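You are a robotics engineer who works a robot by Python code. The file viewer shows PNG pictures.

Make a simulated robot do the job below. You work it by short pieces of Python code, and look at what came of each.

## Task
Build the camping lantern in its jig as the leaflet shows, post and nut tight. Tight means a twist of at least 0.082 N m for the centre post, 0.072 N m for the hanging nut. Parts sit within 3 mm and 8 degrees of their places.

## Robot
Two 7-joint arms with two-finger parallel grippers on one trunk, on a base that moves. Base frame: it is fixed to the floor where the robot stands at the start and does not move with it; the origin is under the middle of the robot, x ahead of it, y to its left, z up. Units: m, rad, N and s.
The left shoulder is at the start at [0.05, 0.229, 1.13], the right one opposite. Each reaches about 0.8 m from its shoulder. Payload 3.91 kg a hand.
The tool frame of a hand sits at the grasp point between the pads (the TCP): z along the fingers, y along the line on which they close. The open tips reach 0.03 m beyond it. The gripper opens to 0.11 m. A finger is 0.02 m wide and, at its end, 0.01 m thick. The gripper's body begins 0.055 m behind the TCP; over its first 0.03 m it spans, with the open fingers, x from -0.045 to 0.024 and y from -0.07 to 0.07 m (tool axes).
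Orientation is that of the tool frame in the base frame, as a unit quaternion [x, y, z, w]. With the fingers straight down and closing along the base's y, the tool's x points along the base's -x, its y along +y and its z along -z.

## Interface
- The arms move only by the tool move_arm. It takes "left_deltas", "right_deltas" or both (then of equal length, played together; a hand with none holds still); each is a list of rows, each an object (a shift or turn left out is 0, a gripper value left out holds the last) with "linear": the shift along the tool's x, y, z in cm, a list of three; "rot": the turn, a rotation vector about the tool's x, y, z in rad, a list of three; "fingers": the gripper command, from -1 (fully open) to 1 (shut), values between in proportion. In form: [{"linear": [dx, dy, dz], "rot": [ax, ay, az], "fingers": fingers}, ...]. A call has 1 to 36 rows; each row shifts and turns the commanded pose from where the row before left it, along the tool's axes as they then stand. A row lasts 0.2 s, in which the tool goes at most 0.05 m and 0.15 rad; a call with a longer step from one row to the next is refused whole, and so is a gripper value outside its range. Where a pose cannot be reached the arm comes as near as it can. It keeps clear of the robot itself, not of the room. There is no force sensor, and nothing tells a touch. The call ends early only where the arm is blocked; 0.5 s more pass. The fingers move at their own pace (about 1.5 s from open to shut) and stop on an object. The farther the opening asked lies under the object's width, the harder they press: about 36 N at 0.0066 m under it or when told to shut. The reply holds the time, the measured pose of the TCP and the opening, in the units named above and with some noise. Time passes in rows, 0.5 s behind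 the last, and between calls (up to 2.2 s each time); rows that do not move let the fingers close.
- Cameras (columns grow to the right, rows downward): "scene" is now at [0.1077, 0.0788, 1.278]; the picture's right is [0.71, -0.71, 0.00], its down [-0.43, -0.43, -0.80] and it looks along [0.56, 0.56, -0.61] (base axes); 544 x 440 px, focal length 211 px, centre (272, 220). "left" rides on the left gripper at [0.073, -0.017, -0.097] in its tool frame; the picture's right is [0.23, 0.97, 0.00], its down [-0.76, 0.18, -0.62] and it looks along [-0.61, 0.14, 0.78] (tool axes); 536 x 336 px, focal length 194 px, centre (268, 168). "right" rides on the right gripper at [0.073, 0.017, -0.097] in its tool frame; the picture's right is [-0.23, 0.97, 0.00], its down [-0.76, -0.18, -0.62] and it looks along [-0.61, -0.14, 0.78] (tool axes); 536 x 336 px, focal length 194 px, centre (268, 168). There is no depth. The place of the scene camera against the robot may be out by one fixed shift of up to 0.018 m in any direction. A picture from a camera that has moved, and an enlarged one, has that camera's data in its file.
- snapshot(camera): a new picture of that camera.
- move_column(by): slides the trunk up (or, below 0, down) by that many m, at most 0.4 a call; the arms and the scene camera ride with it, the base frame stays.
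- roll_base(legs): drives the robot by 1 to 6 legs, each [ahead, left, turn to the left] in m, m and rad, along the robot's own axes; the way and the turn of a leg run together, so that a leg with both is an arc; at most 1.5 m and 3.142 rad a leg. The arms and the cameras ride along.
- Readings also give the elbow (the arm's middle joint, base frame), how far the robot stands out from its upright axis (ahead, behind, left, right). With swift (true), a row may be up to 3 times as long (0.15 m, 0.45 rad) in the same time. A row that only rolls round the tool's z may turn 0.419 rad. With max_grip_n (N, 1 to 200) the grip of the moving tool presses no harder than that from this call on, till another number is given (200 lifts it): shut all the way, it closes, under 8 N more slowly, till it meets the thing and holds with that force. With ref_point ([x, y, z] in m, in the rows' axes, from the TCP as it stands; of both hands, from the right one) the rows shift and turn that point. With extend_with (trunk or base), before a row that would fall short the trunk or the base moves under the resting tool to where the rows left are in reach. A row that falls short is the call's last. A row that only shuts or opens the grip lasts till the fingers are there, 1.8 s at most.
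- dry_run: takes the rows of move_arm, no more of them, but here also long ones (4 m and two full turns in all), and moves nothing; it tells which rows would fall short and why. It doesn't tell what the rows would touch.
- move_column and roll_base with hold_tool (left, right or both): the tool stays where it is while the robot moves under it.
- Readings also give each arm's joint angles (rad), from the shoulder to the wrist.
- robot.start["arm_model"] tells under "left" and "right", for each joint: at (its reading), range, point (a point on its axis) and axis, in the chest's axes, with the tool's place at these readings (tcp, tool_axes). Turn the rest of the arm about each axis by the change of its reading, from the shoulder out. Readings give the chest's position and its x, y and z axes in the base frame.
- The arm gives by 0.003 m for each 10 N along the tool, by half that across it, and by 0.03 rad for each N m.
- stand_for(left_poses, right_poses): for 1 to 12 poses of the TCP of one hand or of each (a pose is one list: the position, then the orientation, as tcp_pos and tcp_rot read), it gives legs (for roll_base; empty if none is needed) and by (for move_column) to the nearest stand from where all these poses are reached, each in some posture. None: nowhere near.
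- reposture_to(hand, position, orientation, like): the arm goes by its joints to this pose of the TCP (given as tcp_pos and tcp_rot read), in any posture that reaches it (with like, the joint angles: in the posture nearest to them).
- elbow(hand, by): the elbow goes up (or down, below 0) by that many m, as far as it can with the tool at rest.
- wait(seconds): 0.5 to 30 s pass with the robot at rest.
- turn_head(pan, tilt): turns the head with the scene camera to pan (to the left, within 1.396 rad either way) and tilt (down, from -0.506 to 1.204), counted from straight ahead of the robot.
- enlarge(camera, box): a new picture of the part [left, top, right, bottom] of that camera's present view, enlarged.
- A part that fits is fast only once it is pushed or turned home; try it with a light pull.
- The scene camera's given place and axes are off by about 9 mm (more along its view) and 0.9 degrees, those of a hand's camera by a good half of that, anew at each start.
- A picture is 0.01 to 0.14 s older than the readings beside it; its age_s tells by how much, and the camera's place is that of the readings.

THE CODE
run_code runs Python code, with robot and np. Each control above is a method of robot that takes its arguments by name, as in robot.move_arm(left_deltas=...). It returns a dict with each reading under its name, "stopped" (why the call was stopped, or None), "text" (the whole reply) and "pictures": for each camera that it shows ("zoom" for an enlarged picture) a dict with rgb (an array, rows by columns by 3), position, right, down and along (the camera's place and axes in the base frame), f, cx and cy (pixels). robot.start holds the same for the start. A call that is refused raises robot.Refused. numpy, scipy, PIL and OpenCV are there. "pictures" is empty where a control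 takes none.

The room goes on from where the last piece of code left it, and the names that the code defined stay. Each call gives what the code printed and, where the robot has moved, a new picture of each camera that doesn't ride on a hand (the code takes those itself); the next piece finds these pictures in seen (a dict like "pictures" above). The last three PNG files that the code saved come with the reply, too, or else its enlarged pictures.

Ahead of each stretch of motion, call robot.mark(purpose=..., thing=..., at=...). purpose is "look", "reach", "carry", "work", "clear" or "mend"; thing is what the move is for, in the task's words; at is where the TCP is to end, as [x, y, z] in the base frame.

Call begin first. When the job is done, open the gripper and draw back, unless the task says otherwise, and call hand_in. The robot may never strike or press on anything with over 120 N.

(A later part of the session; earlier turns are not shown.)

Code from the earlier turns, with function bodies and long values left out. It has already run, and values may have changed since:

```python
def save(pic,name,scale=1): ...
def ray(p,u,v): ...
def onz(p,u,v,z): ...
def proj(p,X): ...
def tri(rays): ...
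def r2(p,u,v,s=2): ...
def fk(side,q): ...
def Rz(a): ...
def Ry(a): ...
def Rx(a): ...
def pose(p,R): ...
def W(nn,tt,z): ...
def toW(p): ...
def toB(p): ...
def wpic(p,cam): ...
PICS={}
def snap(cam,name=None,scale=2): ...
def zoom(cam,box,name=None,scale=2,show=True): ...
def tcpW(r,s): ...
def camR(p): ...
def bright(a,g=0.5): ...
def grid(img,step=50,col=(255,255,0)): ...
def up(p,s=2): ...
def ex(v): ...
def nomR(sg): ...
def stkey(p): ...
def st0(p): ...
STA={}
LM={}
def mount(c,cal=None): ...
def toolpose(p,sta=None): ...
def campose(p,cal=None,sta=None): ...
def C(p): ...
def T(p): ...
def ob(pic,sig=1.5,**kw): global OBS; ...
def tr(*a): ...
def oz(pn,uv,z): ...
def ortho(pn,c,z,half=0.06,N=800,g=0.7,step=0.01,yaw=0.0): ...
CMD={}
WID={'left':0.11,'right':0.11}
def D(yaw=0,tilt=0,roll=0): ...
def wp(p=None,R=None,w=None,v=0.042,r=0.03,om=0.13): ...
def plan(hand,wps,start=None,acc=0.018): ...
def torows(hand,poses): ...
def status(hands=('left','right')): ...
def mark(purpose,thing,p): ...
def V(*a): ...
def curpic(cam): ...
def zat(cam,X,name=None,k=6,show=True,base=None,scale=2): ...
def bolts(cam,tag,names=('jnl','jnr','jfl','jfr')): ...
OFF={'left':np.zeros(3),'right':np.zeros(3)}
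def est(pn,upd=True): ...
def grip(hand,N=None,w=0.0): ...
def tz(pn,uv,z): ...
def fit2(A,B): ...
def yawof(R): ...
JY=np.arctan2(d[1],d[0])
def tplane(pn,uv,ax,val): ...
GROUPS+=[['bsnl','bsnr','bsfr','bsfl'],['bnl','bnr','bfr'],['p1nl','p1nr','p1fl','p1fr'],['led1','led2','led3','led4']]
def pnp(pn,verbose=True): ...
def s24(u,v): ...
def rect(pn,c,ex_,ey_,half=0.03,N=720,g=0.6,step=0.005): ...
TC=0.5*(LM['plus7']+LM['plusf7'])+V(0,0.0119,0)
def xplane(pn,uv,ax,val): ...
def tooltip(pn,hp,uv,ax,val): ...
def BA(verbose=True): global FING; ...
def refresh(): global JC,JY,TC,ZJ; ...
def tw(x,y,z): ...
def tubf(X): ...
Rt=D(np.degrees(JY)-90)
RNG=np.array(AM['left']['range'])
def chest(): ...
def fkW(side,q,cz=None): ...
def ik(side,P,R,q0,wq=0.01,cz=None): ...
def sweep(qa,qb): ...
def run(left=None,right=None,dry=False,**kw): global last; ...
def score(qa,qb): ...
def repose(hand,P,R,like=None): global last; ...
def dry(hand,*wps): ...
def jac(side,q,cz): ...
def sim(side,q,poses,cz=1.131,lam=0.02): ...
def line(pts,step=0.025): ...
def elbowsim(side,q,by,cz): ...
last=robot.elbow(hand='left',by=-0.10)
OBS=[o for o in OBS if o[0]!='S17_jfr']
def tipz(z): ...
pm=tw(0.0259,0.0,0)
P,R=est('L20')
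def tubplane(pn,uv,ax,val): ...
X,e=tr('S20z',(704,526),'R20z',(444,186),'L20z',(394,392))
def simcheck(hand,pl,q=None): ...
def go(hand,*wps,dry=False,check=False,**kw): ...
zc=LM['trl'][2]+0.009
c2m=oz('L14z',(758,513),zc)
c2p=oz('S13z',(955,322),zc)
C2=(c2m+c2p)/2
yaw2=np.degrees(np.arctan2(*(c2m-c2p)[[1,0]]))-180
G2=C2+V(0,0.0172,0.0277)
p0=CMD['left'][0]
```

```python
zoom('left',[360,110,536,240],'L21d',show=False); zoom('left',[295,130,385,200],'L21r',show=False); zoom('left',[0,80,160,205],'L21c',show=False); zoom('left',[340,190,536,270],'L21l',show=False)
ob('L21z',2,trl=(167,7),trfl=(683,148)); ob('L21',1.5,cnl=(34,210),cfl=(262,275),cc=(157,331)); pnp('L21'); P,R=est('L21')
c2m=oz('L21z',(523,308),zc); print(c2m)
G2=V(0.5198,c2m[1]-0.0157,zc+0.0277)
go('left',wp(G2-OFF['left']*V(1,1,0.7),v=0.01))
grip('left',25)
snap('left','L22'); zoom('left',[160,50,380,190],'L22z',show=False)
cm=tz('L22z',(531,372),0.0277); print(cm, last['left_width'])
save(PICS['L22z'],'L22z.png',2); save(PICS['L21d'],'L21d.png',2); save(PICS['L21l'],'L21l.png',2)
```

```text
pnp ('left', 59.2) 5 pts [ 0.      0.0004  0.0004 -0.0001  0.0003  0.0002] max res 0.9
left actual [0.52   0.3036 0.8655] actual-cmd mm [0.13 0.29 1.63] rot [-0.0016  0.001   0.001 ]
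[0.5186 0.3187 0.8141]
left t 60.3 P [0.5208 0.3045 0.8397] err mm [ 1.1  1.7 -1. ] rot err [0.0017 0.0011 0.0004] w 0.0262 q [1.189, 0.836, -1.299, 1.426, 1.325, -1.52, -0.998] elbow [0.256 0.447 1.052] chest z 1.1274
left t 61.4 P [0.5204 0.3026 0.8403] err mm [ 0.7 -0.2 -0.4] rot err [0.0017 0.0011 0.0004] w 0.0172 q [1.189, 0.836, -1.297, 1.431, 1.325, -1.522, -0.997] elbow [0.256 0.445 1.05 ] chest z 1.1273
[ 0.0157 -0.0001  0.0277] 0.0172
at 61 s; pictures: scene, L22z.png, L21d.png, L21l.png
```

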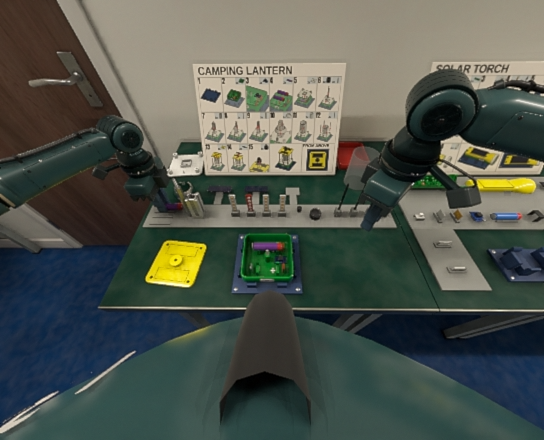

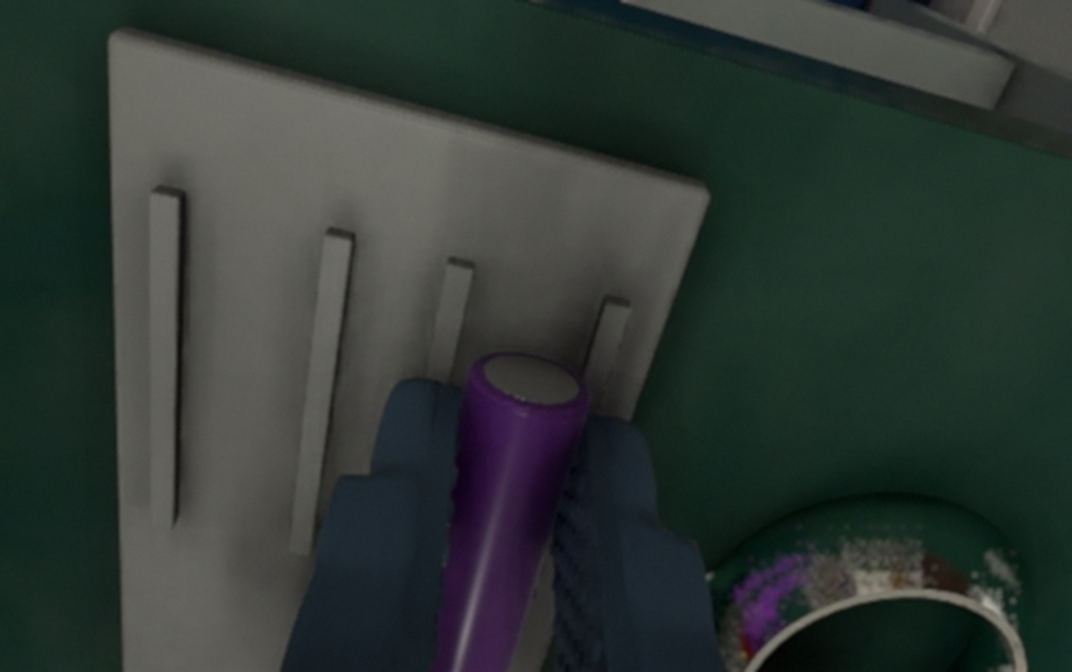

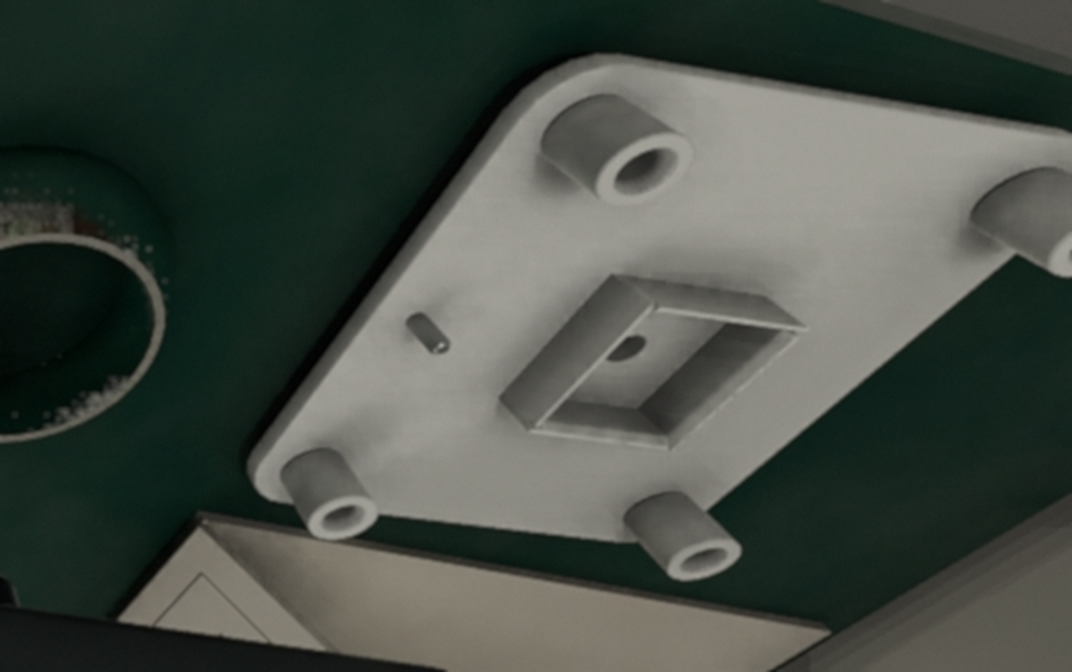

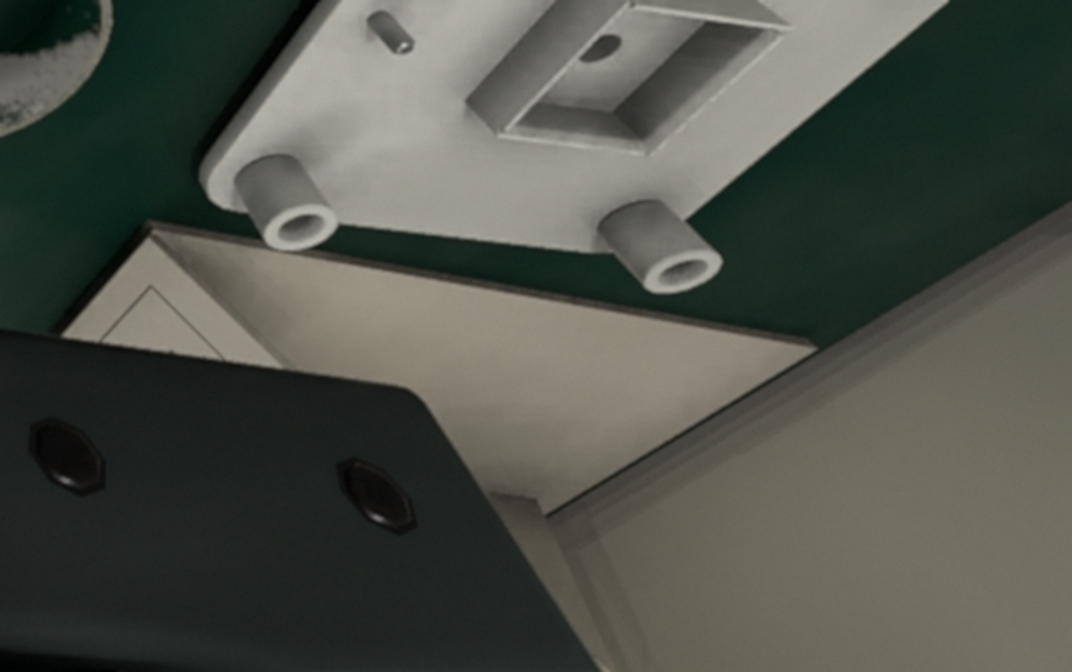

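```python
ob('L22z',2,trl=(111,36),trfl=(710,196)); pnp('L22'); P,R=est('L22',False)
cm=R.T@(oz('L22z',(531,378.5),zc)-P); print(cm); inh=cm+V(-0.0324,0.0003,0)
tgt=tw(-0.0259,0,0.0191)-Rt@inh
mark('carry','cell',tgt)
p0=CMD['left'][0]
go('left',wp(V(p0[0],p0[1]+0.003,0.90),r=0.025,v=0.03),wp(V(0.43,0.305,0.91),r=0.05),wp(V(tgt[0]+0.003,tgt[1]+0.01,0.908),Rt,r=0.025),wp(tgt+V(0,0,0.021),v=0.015),check=True)
snap('left','L23'); bolts('left','L23'); zoom('left',[130,60,400,230],'L23z'); zat('right',tw(0.01,0,0.03),'R23z',k=3.5); bolts('scene','S23'); zat('scene',tw(0.01,0,0.03),'S23z');
```

```text
pnp ('left', 61.4) 2 pts [-0.0005  0.0008  0.0004  0.0001  0.0001 -0.    ] max res 0.5
left actual [0.5195 0.3032 0.8401] actual-cmd mm [-0.15  0.48 -0.61] rot [-0.0007  0.0032 -0.0014]
[ 0.0156 -0.0001  0.0259]
sim left end [ 1.19  0.39 -1.42  2.06  1.26 -1.74  0.04] max q2 1.06 margins [1.7  0.79 1.15 0.39 1.44 0.23 2.01] err 0.0 elbow [0.33 0.33 1.02]
14 rows: every row is in reach
left t 64.7 P [0.329  0.0282 0.8755] err mm [-0.5 -2.2  0.3] rot err [-0.0044 -0.0005  0.0037] w 0.0172 q [1.236, 0.389, -1.459, 2.058, 1.285, -1.695, 0.056] elbow [0.327 0.33  1.032] chest z 1.1274
left bolts {'jnl': [0.59, -0.53, 4772], 'jfl': [-0.44, -0.65, 5002]}
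scene bolts {'jnl': [-0.09, -0.21, 5440], 'jnr': [-0.14, -0.35, 5592], 'jfr': [-0.21, -0.39, 5537]}
at 65 s; pictures: scene, L23z.png, R23z.png, S23z.png
```

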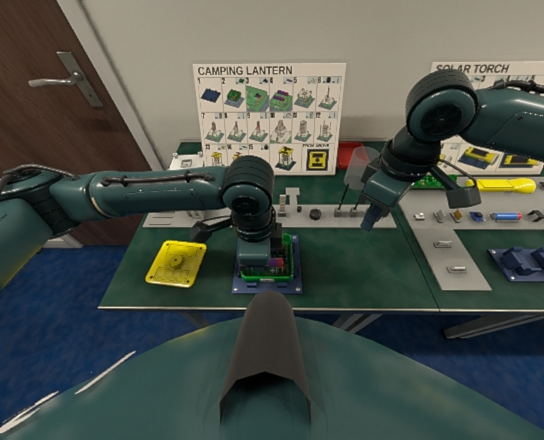

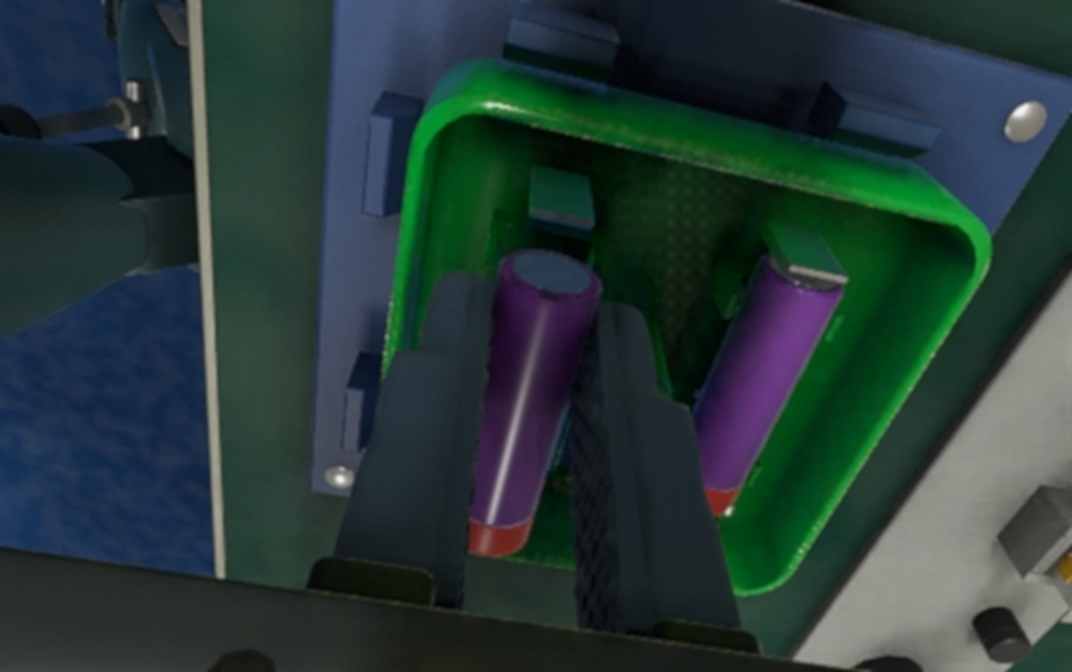

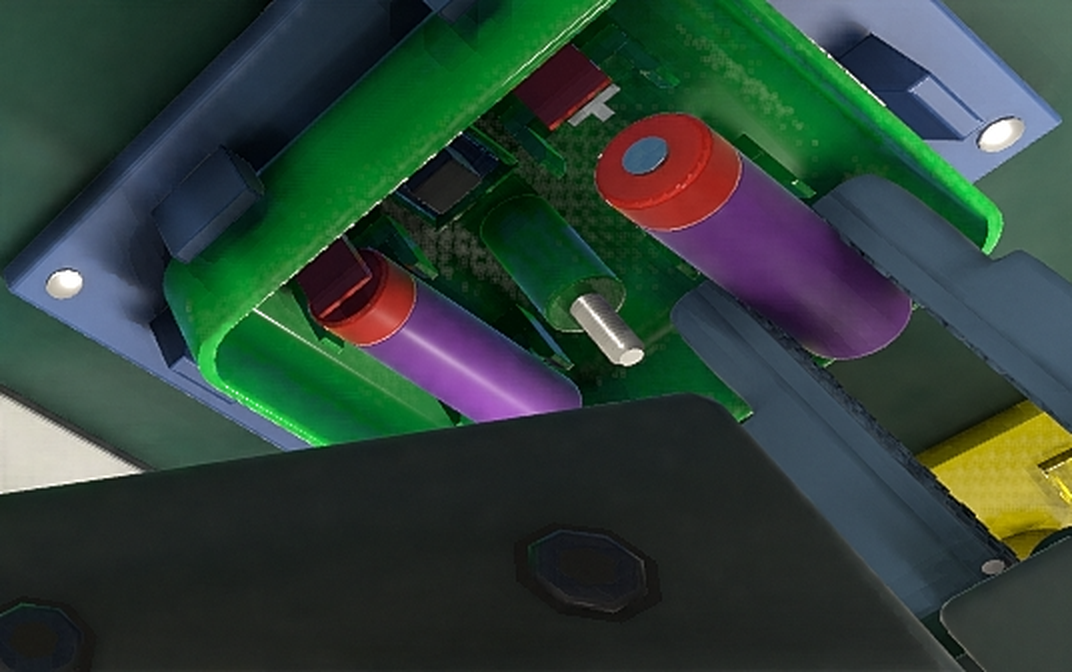

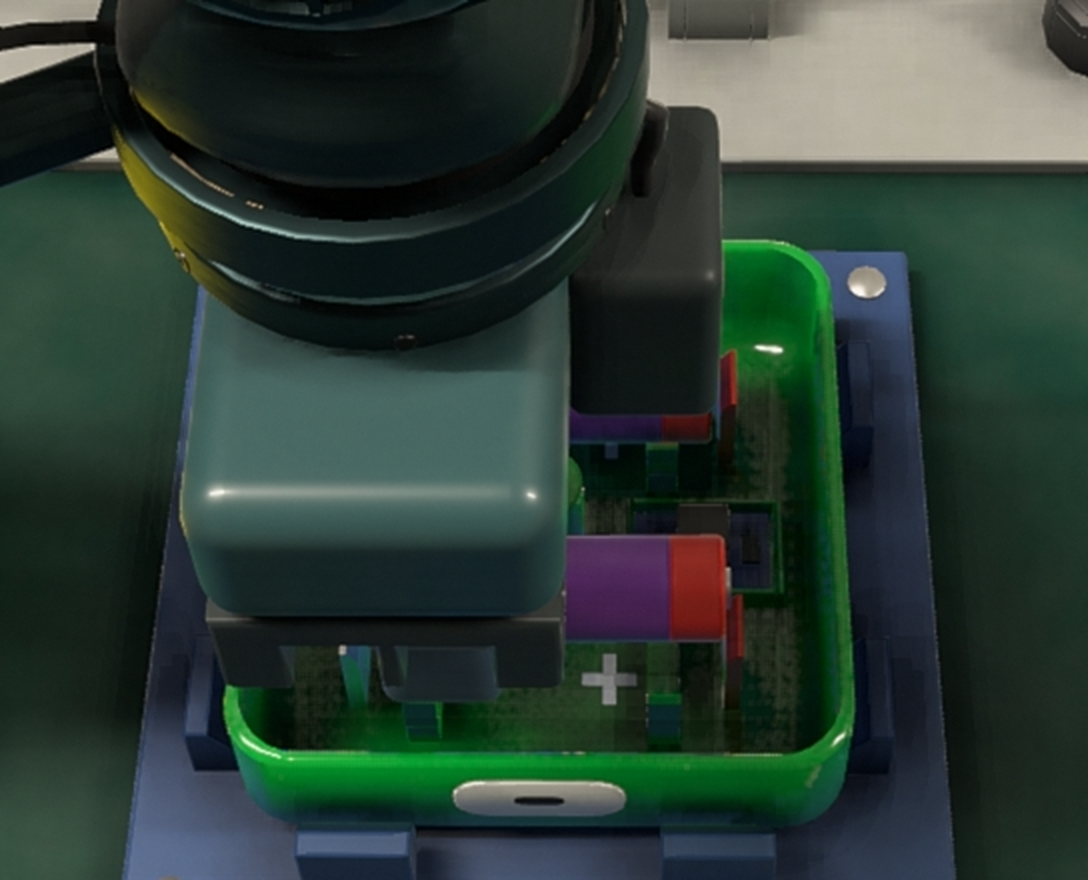

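```python
ob('S23z',plus7=(609,679.5),usb7=(539.5,800.5)); pnp('S23z'); STA[stkey(PICS['R23z'])]=STA[stkey(PICS['R17z'])].copy()
ob('L23z',2,jnr=(340,477)); pnp('L23'); P,R=est('L23'); print('cell centre',tubf(P+R@inh),yawof(R))
X,e=tr('R23z',(644,156),'S23z',(730,587)); print('plus end',tubf(X),e,'pred',tubf(P+R@(inh+V(-0.0323,0.0003,0))))
```

```text
pnp ('scene', 64.7) 5 pts [ 0.0001  0.0002 -0.      0.0001 -0.0001  0.0002] max res 0.4
pnp ('left', 64.7) 3 pts [-0.0003  0.0007  0.001   0.0002 -0.0001  0.0003] max res 0.5
left actual [0.3285 0.0294 0.8757] actual-cmd mm [-1.04 -0.97  0.53] rot [-0.0019 -0.0035  0.0023]
cell centre [-26.8   -1.03  40.67] -90.35756174037644
plus end [-26.53 -33.26  42.87] 0.01 pred [-26.43 -33.33  40.73]
at 65 s; pictures: none, as the robot has not moved
```

```python
p0,R0=CMD['left']; dl=V(0.0008,0.001,0)
go('left',wp(p0+dl+V(0,0,-0.004),v=0.005,r=0.002),wp(p0+dl+V(0,0,-0.0168),v=0.005))
grip('left',w=0.022)
zat('right',tw(0.01,0,0.03),'R24z',k=3.5); zat('scene',tw(0.01,0,0.03),'S24z');
STA[stkey(PICS['R24z'])]=STA[stkey(PICS['R17z'])].copy(); STA[stkey(PICS['S24z'])]=STA[stkey(PICS['S23z'])].copy()
```

```text
left t 65.8 P [0.3307 0.0311 0.8588] err mm [ 0.4 -0.2  0.4] rot err [-0.0061 -0.0016  0.002 ] w 0.0172 q [1.208, 0.398, -1.484, 2.047, 1.246, -1.667, 0.038] elbow [0.324 0.334 1.025] chest z 1.1274
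left t 66.4 P [0.329  0.031  0.8584] err mm [-1.3 -0.4  0. ] rot err [ 0.0028 -0.0006  0.002 ] w 0.0218 q [1.21, 0.393, -1.487, 2.044, 1.246, -1.674, 0.042] elbow [0.327 0.327 1.026] chest z 1.1274
at 67 s; pictures: scene, R24z.png, S24z.png
```

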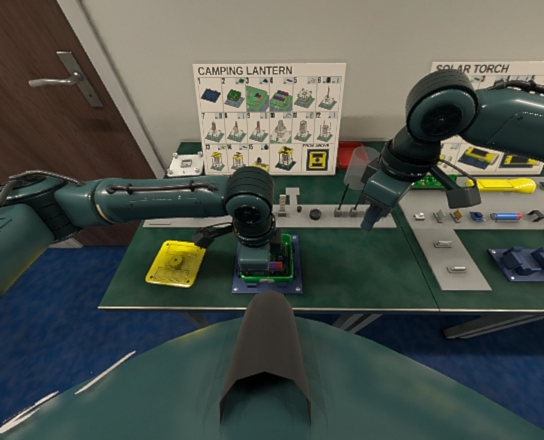

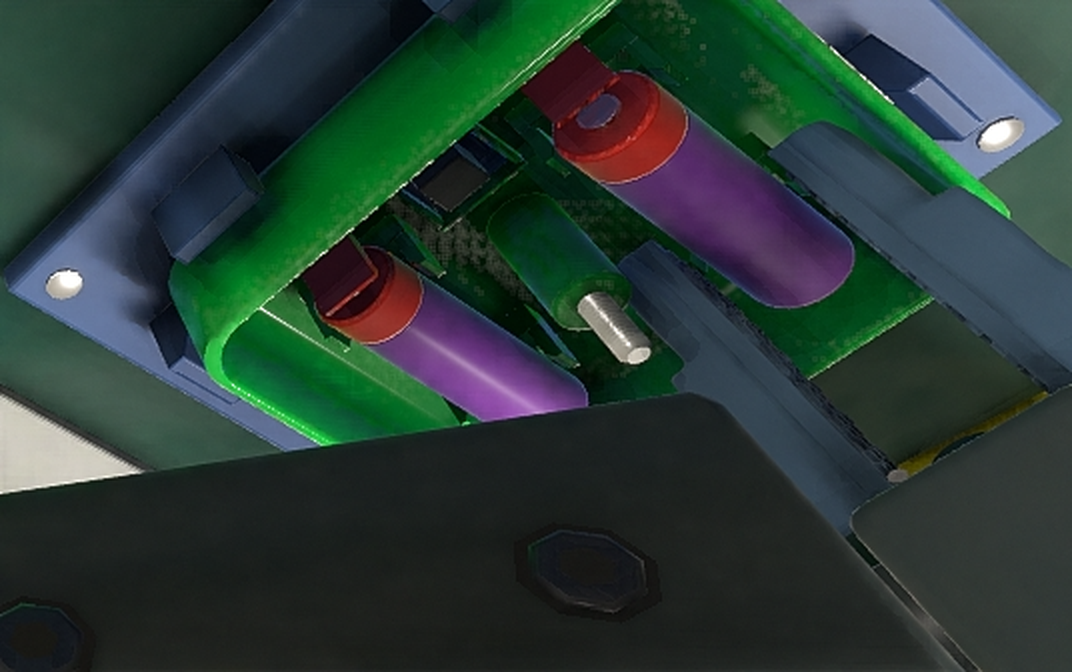

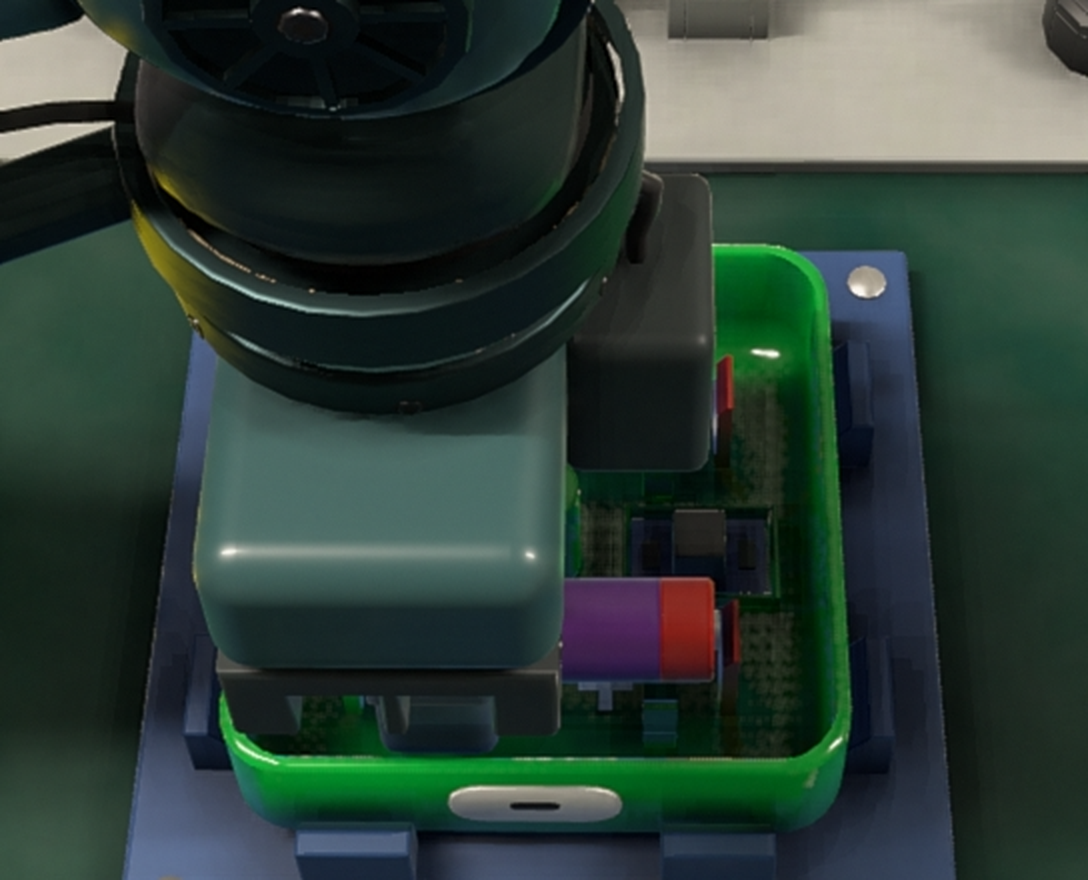

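```python
p0,R0=CMD['left']
pm=tw(-0.0265,0.0007,0); pm[2]=tipz(0.0375)
mark('work','cell',V(pm[0],pm[1],tipz(0.0281)))
go('left',wp(V(p0[0],p0[1],tipz(0.038)),v=0.012,r=0.002),wp(pm,w=0.002,v=0.01,r=0.002),wp(V(pm[0],pm[1],tipz(0.0232)),v=0.004))
snap('left','L25'); bolts('left','L25'); pnp('L25'); P,R=est('L25',False); print('tips',tubf(P+R@V(0,0,0.03)))
zat('right',tw(0.01,0,0.03),'R25z',k=3.5); STA[stkey(PICS['R25z'])]=STA[stkey(PICS['R17z'])].copy()
k=2/2.4
ob('L21d',2,dnl=(644,168),dnr=(341.5,517),dfr=(704.5,561),dpin=(442,346),dcnl=(653,305),dcnr=(528,431),dcfr=(670,449),dcfl=(807,328))
ob('L13d',2,dnl=(924,248),dnr=(514,577),dfr=(917,611),dpin=(648,406),dcnl=(902,368),dcnr=(735,487),dcfr=(890,503))
ob('S2a',1.5,dnl=s24(451,296),dnr=s24(807,277),dfr=s24(854,71),dfl=s24(525,88),dpin=s24(634,314),dcnl=s24(590,238),dcnr=s24(728,232),dcfr=s24(744,153),dcfl=s24(614,159))
ob('L21',2,dfl=(1066,312))
GROUPS+=[['dnl','dnr','dfr','dfl'],['dcnl','dcnr','dcfr','dcfl']]
OBS=[o for o in OBS if not(o[0].startswith('R2') and len(o[0])>2 and o[0][2].isdigit())]
BA(False); refresh()
for k_ in ['dnl','dnr','dfr','dfl','dpin','dcnl','dcnr','dcfr','dcfl']: print(k_,LM[k_])
print('leaflet corner',tr('L21d',(201,518),'S2a',s24(928,358)), 'stand back',oz('L21d',(830,631),0.803))
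```

```text
left t 68.5 P [0.3282 0.0138 0.8664] err mm [-0.8 -0.5  4. ] rot err [ 0.0005 -0.0044  0.002 ] w 0.0001 q [1.22, 0.333, -1.477, 2.011, 1.257, -1.689, 0.065] elbow [0.332 0.312 1.027] chest z 1.1275
left bolts {'jnl': [-0.62, -0.02, 4803], 'jfl': [-1.68, 0.14, 4956]}
pnp ('left', 68.5) 2 pts [ 0.0008  0.      0.001   0.0002 -0.0003 -0.0004] max res 0.5
left actual [0.3289 0.0132 0.8671] actual-cmd mm [-0.14 -1.05  4.74] rot [ 0.0004 -0.0033  0.0022]
tips [-26.53  -0.34  27.94]
big ('S2a', 'dfl') [0.7187 3.9874]
big ('L21', 'dfl') [4.5129 1.6908]
JC [0.3551 0.0139 0.809 ] -0.49 TC [0.3556 0.0133 0.809 ]
dnl [0.6728 0.3343 0.8225]
dnr [0.6796 0.2484 0.8225]
dfr [0.7658 0.255  0.8225]
dfl [0.756  0.3395 0.8225]
dpin [0.6735 0.2914 0.8167]
dcnl [0.7029 0.3097 0.8179]
dcnr [0.7053 0.2763 0.8178]
dcfr [0.737  0.2789 0.8178]
dcfl [0.7348 0.3121 0.8178]
leaflet corner (array([0.6711, 0.2217, 0.8036]), 0.38) stand back [0.8621 0.2199 0.803 ]
at 69 s; pictures: scene, L25.png, R25z.png
```

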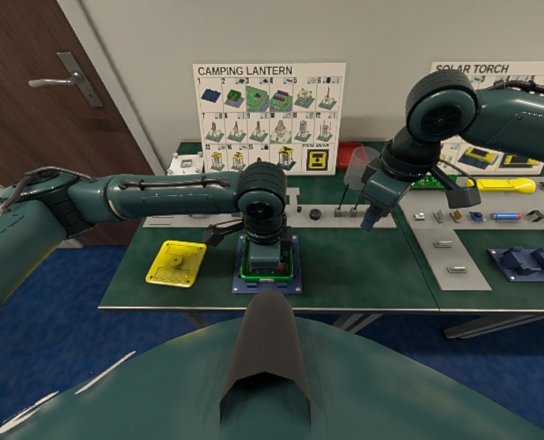

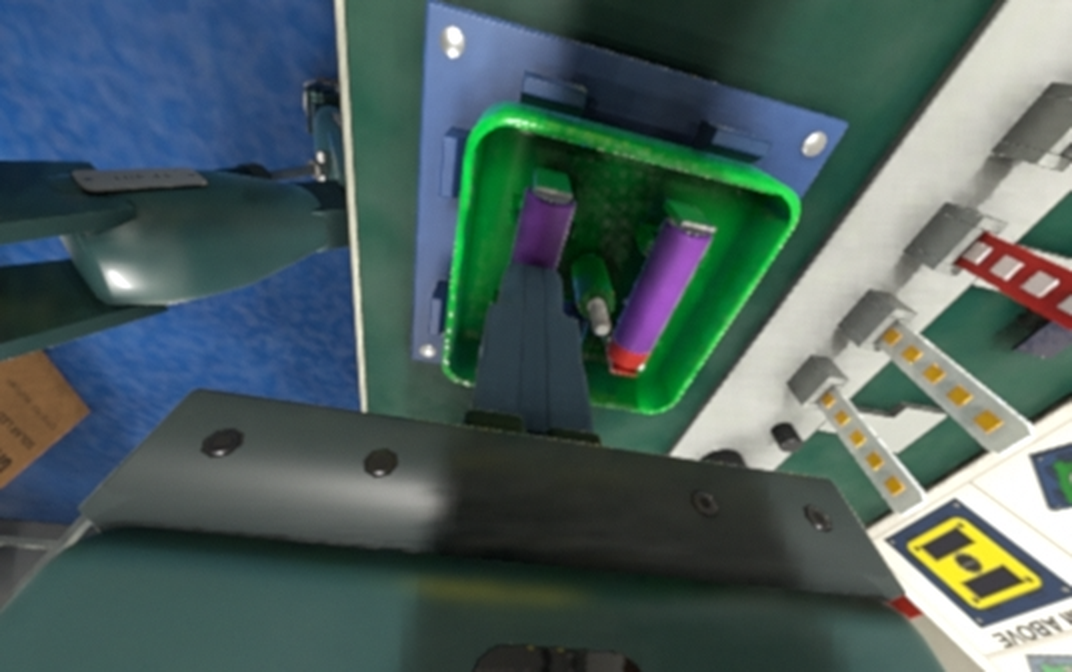

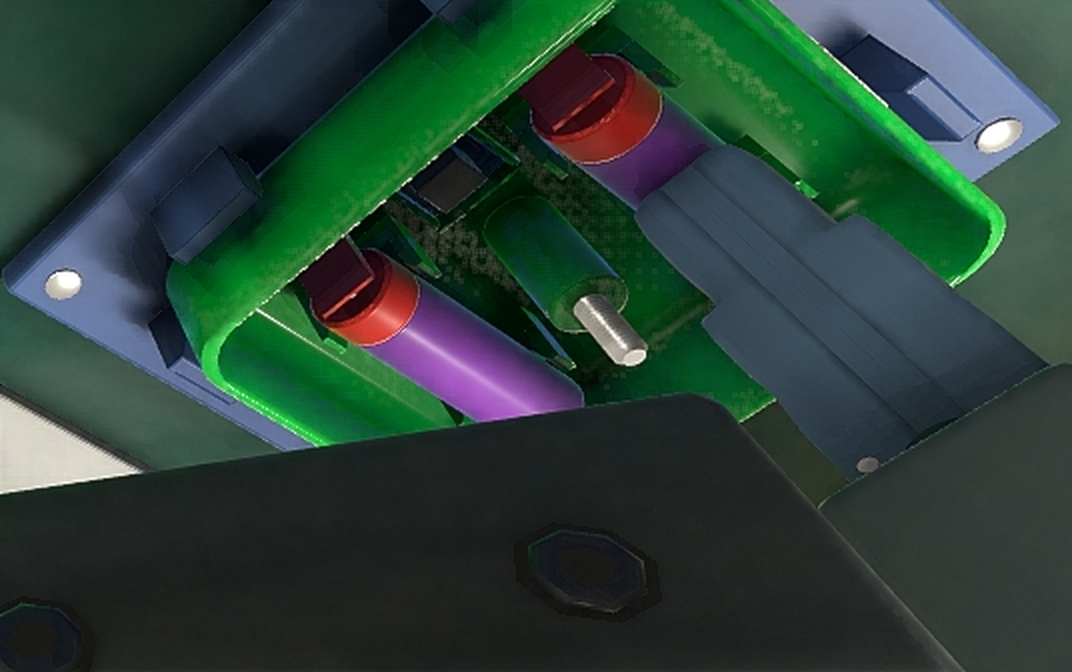

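```python
OBS=[o for o in OBS if not(o[0]=='L21' and o[1]=='dfl')]; BA(False); refresh()
print('rail',tooltip('S5z','R5',(124,162),2,-0.055),tooltip('S5z','R5',(863,162),2,-0.055))
print('housing',tooltip('S5z','R5',(88,40),0,0.012),tooltip('S5z','R5',(884,30),0,0.012))
print('black box',tooltip('S23z','L23',(720,412),2,-0.06),tooltip('S23z','L23',(718,108),2,-0.11),tooltip('S23z','L23',(720,270),2,-0.11))
print('cam corner',tooltip('S5z','R5',(330,455),2,-0.10),tooltip('S5z','R5',(160,365),2,-0.10))
PICS['S0']=wpic(robot.start['pictures']['scene'],'scene'); PICS['S0']['read']=PICS['s0']['read']
sc=snap('scene','S25')
print('leaflet top left',tr('S0',(500,230),'S25',(385,128)))
zoom('scene',[180,55,260,120],'S25l')
DK=np.mean([LM[k] for k in ['dnl','dnr','dfr']],0); DK=(LM['dnl']+LM['dfr'])/2; dy=np.degrees(np.arctan2(*(LM['dfr']-LM['dnr']+Rz(-np.pi/2)@(LM['dnl']-LM['dnr']))[[1,0]])); print(DK,dy)
def dk(x,y,z): return V(DK[0],DK[1],0)+Rz(np.radians(dy))@V(x,y,z)
save(np.hstack([rect('L21d',dk(0,0.0165,0.812),Rz(np.radians(dy))@V(1,0,0),V(0,0,1),0.03),rect('L13d',dk(-0.054,0,0.81),Rz(np.radians(dy))@V(0,-1,0),V(0,0,1),0.03)]),'a.png')
```

```text
JC [0.3551 0.0139 0.809 ] -0.48 TC [0.3556 0.0133 0.809 ]
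rail [ 22.45  55.04 -55.  ] [ 22.53 -55.16 -55.  ]
housing [ 12.    59.06 -71.71] [ 12.   -57.37 -74.04]
black box [-44.77 -14.06 -60.  ] [ -43.61    2.95 -110.  ] [ -43.31  -22.84 -110.  ]
cam corner [  92.09   16.03 -100.  ] [  80.22   37.41 -100.  ]
leaflet top left (array([0.8217, 0.2203, 1.0644]), 0.61)
[0.7192 0.2947 0.8226] 4.49595094154632
at 69 s; pictures: S25.png, S25l.png, a.png
```

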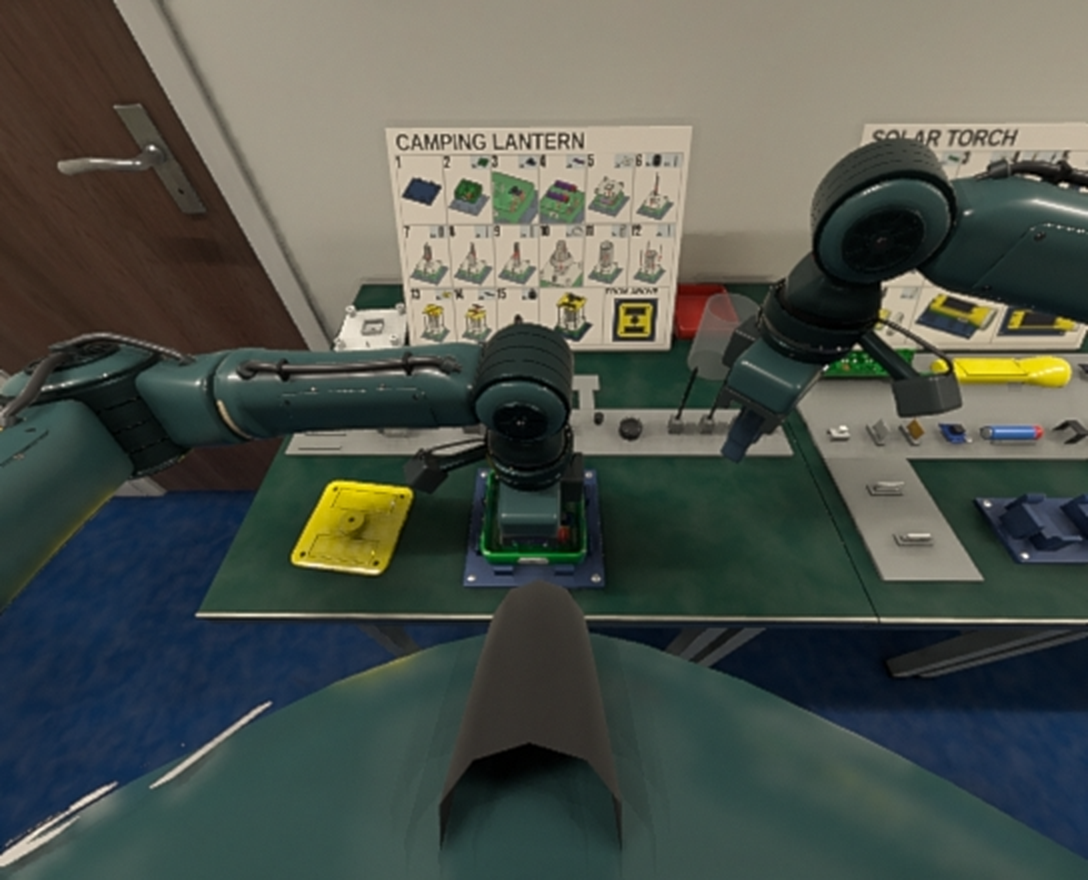

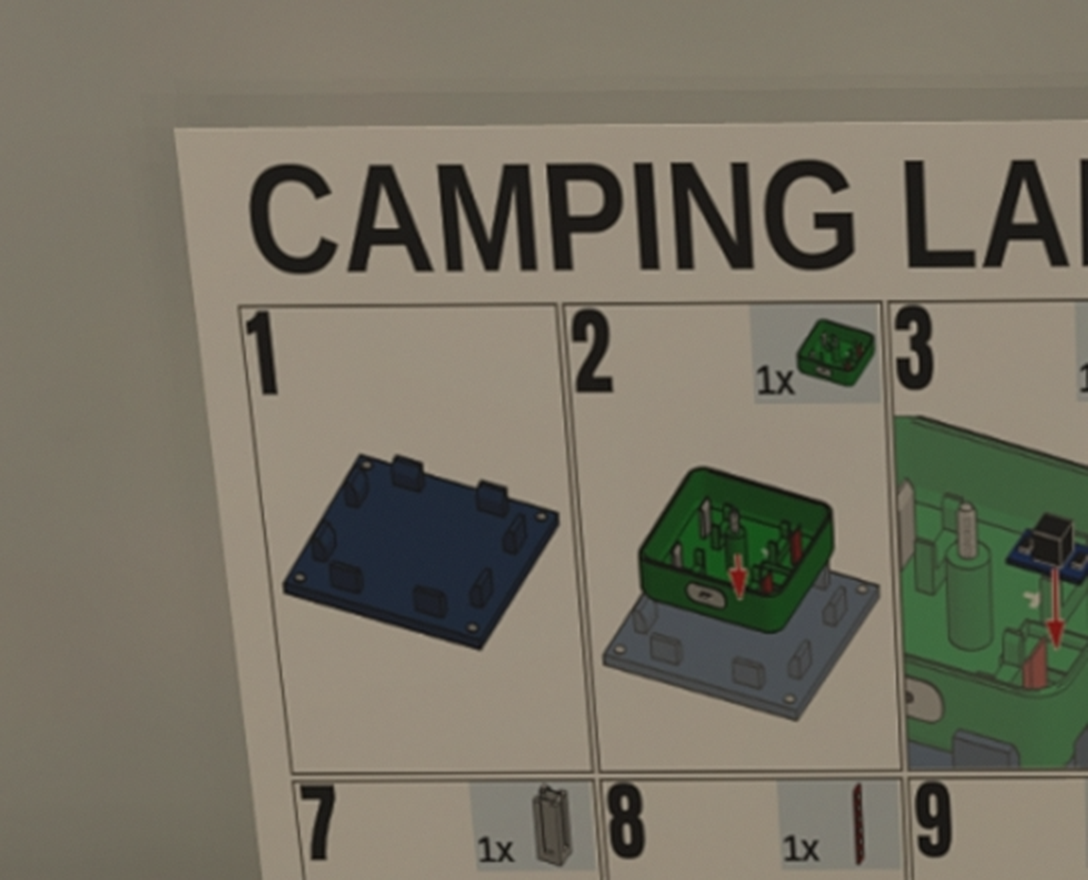

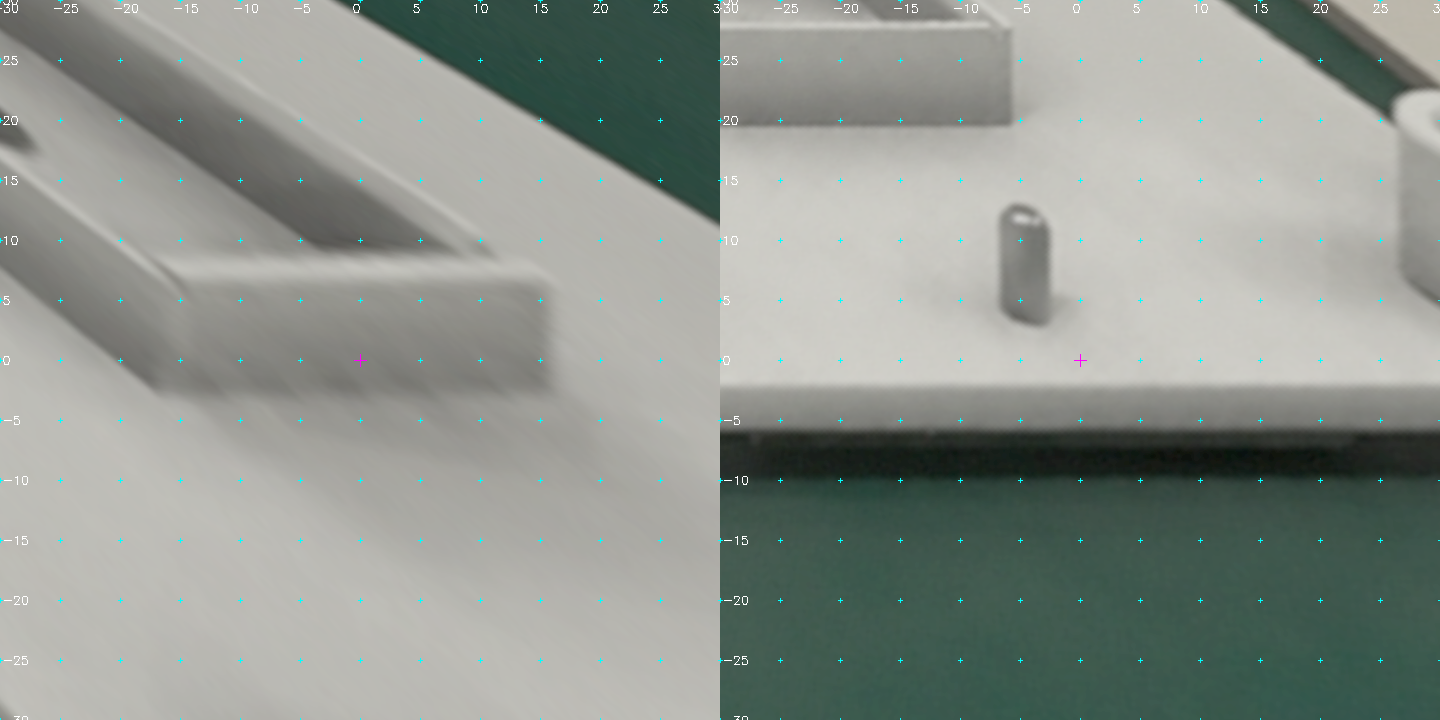

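```python
def boxpts(lo,hi,d=0.008):
    g=[np.linspace(a,b,max(2,int(np.ceil((b-a)/d))+1)) for a,b in zip(lo,hi)]
    X=np.array(np.meshgrid(*g)).reshape(3,-1).T
    on=np.zeros(len(X),bool)
    for i in range(3): on|=(X[:,i]==g[i][0])|(X[:,i]==g[i][-1])
    return X[on]
BODY=np.vstack([boxpts((-0.0235,-0.059,-0.10),(0.0235,0.059,-0.055)),boxpts((-0.045,-0.025,-0.11),(-0.023,0.025,-0.06)),boxpts((-0.04,-0.04,-0.22),(0.04,0.04,-0.10))])
def handpts(hand,w):
    sg=1 if hand=='right' else -1
    cam=boxpts((0.06,-0.008,-0.135),(0.11,0.045,-0.08))*V(1,sg,1)
    f=np.vstack([boxpts((-0.0097,w/2,0.002),(0.0097,w/2+0.011,0.03),0.005),boxpts((-0.0097,w/2,-0.055),(0.0097,w/2+0.015,0.002),0.006)])
    return dict(body=BODY,cam=cam,fing=np.vstack([f,f*V(1,-1,1)]))
def dbox(c,h):
    c=V(*c);h=V(*h); return lambda X:np.linalg.norm(np.maximum(np.abs(X-c)-h,0),axis=1)+np.minimum((np.abs(X-c)-h).max(1),0)
def dcyl(x,y,r,z1):
    def f(X):
        a=np.hypot(X[:,0]-x,X[:,1]-y)-r;b=X[:,2]-z1; return np.hypot(np.maximum(a,0),np.maximum(b,0))+np.minimum(np.maximum(a,b),0)
    return f
def dleaf(X):
    a=-((X[:,0]-0.671)*0.866-(X[:,2]-0.8036)*0.5); b=np.maximum(X[:,1]-0.2217,-0.2-X[:,1]); c=(X[:,0]-0.671)*0.5+(X[:,2]-0.8036)*0.866-0.302
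    return np.sqrt(np.maximum(a,0)**2+np.maximum(b,0)**2+np.maximum(c,0)**2)+np.minimum(np.maximum(np.maximum(a,b),c),0)
OB=dict(post=dcyl(0.4975,0.229,0.007,0.932),tower=dbox((0.498,0.202,0.84),(0.014,0.014,0.04)),ring=dcyl(0.59,0.271,0.03,0.824),leaf=dleaf,
        glass=dcyl(0.632,-0.258,0.036,0.915),nut=dcyl(0.494,-0.1115,0.016,0.838),tub=dbox((0.355,0.014,0.82),(0.055,0.055,0.023)),stud=dcyl(0.355,0.014,0.003,0.857))
for i in range(4):
    OB['strip%d'%(i+1)]=dbox((0.4935,0.1025-0.042*i,0.845),(0.002,0.008,0.041)); OB['rod%d'%(i+1)]=dcyl(0.496,-0.1735-0.0418*i,0.003,0.918)
def clear(hand,pl,Q=None,held=None,skip=(),lim=0.03):
    out={}; prev=(CMD[hand][0],CMD[hand][1],WID[hand]); dense=[]
    for p in pl:
        dense+=[(prev[0]+(p[0]-prev[0])*s,p[1] if s>0.5 else prev[1],p[2]) for s in (0.25,0.5,0.75,1)]; prev=p
    for p,R,w in dense:
        H=handpts(hand,max(w,0.005))
        if held is not None: H['held']=held
        for k,X in H.items():
            X=p+X@R.T
            for n_,f in OB.items():
                if n_ in skip: continue
                d=f(X).min()
                if d<out.get((n_,k),(lim,))[0]: out[(n_,k)]=(d,p)
    if Q is not None:
        for q in Q:
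            pts=fkW(hand,q)[2]; X=np.vstack([np.linspace(pts[1],pts[3],10),np.linspace(pts[3],pts[5],14)])
            for n_,f in OB.items():
                d=f(X).min()-0.062
                if d<out.get((n_,'arm'),(lim,))[0]: out[(n_,'arm')]=(d,pts[3])
    print('clearance mm:',{k[0]+'/'+k[1]:round(float(v[0])*1000,1) for k,v in out.items()})
def test(hand,*wps,held=None,skip=(),start=None,q=None,dr=True):
    keep=CMD[hand]
    if start is not None: CMD[hand]=start
    try:
        pl=plan(hand,list(wps)); qe,e,Q=simcheck(hand,pl,q); clear(hand,pl,Q,held,skip)
        if start is None and dr: run(**{hand:pl},dry=True)
    finally: CMD[hand]=keep
    return qe,(pl[-1][0],pl[-1][1])
TILT=25; Rg=D(dy,TILT); GD=dk(0.002,0,0.8145)-Rg@V(0,0,0.03); print(GD)
p0=CMD['left'][0]
w1=[wp(V(p0[0],p0[1],0.915),r=0.03,v=0.03),wp(V(0.43,0.27,0.985),D(-25,5),w=0.035,r=0.08),wp(V(0.62,0.30,0.95),Rg,w=0.046,r=0.06),wp(GD+V(-0.005,0,0.028),v=0.025)]
q,st=test('left',*w1)
q,st=test('left',wp(GD),start=st,q=q)
Rp=D(np.degrees(JY),TILT); dinh=Rg.T@(dk(0,0,0.809)-GD); PD=tw(0,0,0.037)-Rp@dinh
held=(boxpts((-0.055,-0.055,-0.008),(0.055,0.055,0.0))@Rz(np.radians(dy)).T@Rg)+dinh
q,st=test('left',wp(GD+V(-0.01,0.005,0.05)),wp(V(0.58,0.325,0.93),r=0.06),wp(V(0.39,0.30,0.93),r=0.06),wp(PD+V(0,0.01,0.045),Rp),wp(PD),start=st,q=q,held=held,skip=('stud',))
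```

```text
[0.7086 0.2939 0.8417]
sim left end [ 1.29  0.44 -1.19  0.74  1.06 -1.14  0.37] max q2 0.99 margins [1.65 0.74 1.11 0.39 1.37 0.23 2.35] err 0.0 elbow [0.33 0.35 1.05]
clearance mm: {'tub/fing': -6.3, 'stud/fing': 9.1, 'post/fing': 15.3, 'post/cam': 23.5}
21 rows: every row is in reach
sim left end [ 1.26  0.39 -1.19  0.63  1.06 -1.07  0.32] max q2 0.42 margins [1.69 0.79 1.38 0.59 1.8  0.9  2.66] err 0.0 elbow [0.33 0.33 1.05]
clearance mm: {'leaf/body': 19.3}
sim left end [ 1.1   0.31 -1.46  2.2   0.73 -1.87  1.69] max q2 1.29 margins [1.67 0.71 1.1  0.07 1.77 0.06 1.31] err 0.0 elbow [0.32 0.3  0.99]
clearance mm: {'leaf/body': 21.7, 'leaf/held': 14.7, 'post/cam': 23.3, 'post/held': 13.8, 'tower/held': 22.6, 'tub/held': -5.0, 'tub/fing': 4.4}
at 69 s; pictures: scene
```

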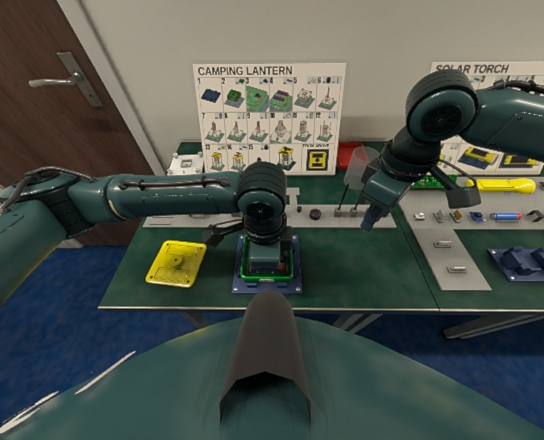

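```python
w1=[wp(V(p0[0],p0[1],0.915),r=0.03,v=0.03),wp(V(0.43,0.28,0.995),D(-25,5),w=0.035,r=0.08),wp(V(0.62,0.305,0.96),Rg,w=0.046,r=0.06),wp(GD+V(-0.005,0,0.028),v=0.025)]
test('left',*w1)
mark('reach','white deck',GD)
go('left',*w1)
snap('left','L26'); zoom('left',[140,50,400,215],'L26z'); est('L26'); bolts('scene','S26'); zat('scene',V(0.71,0.295,0.83),'S26z'); zoom('scene',[224,228,314,301],'S26j',show=False)
```

```text
sim left end [ 1.29  0.44 -1.19  0.74  1.06 -1.14  0.37] max q2 1.01 margins [1.64 0.74 1.11 0.39 1.35 0.23 2.39] err 0.0 elbow [0.33 0.35 1.05]
clearance mm: {'tub/fing': -6.5, 'stud/fing': 9.2, 'post/fing': 29.1, 'post/cam': 29.2}
22 rows: every row is in reach
left t 73.3 P [0.7034 0.2932 0.868 ] err mm [-0.2 -0.7 -1.7] rot err [-0.0002  0.0023  0.0015] w 0.0457 q [1.3, 0.443, -1.229, 0.742, 1.086, -1.131, 0.379] elbow [0.33  0.345 1.057] chest z 1.1274
left actual [0.7037 0.293  0.8678] actual-cmd mm [ 0.08 -0.86 -1.88] rot [-0.0007  0.0002  0.0014]
scene bolts {'jnl': [-0.15, -0.1, 5466], 'jnr': [-0.23, -0.19, 5414], 'jfl': [-0.3, -0.25, 5579], 'jfr': [-0.24, -0.28, 5486]}
at 73 s; pictures: scene, L26.png, L26z.png, S26z.png
```

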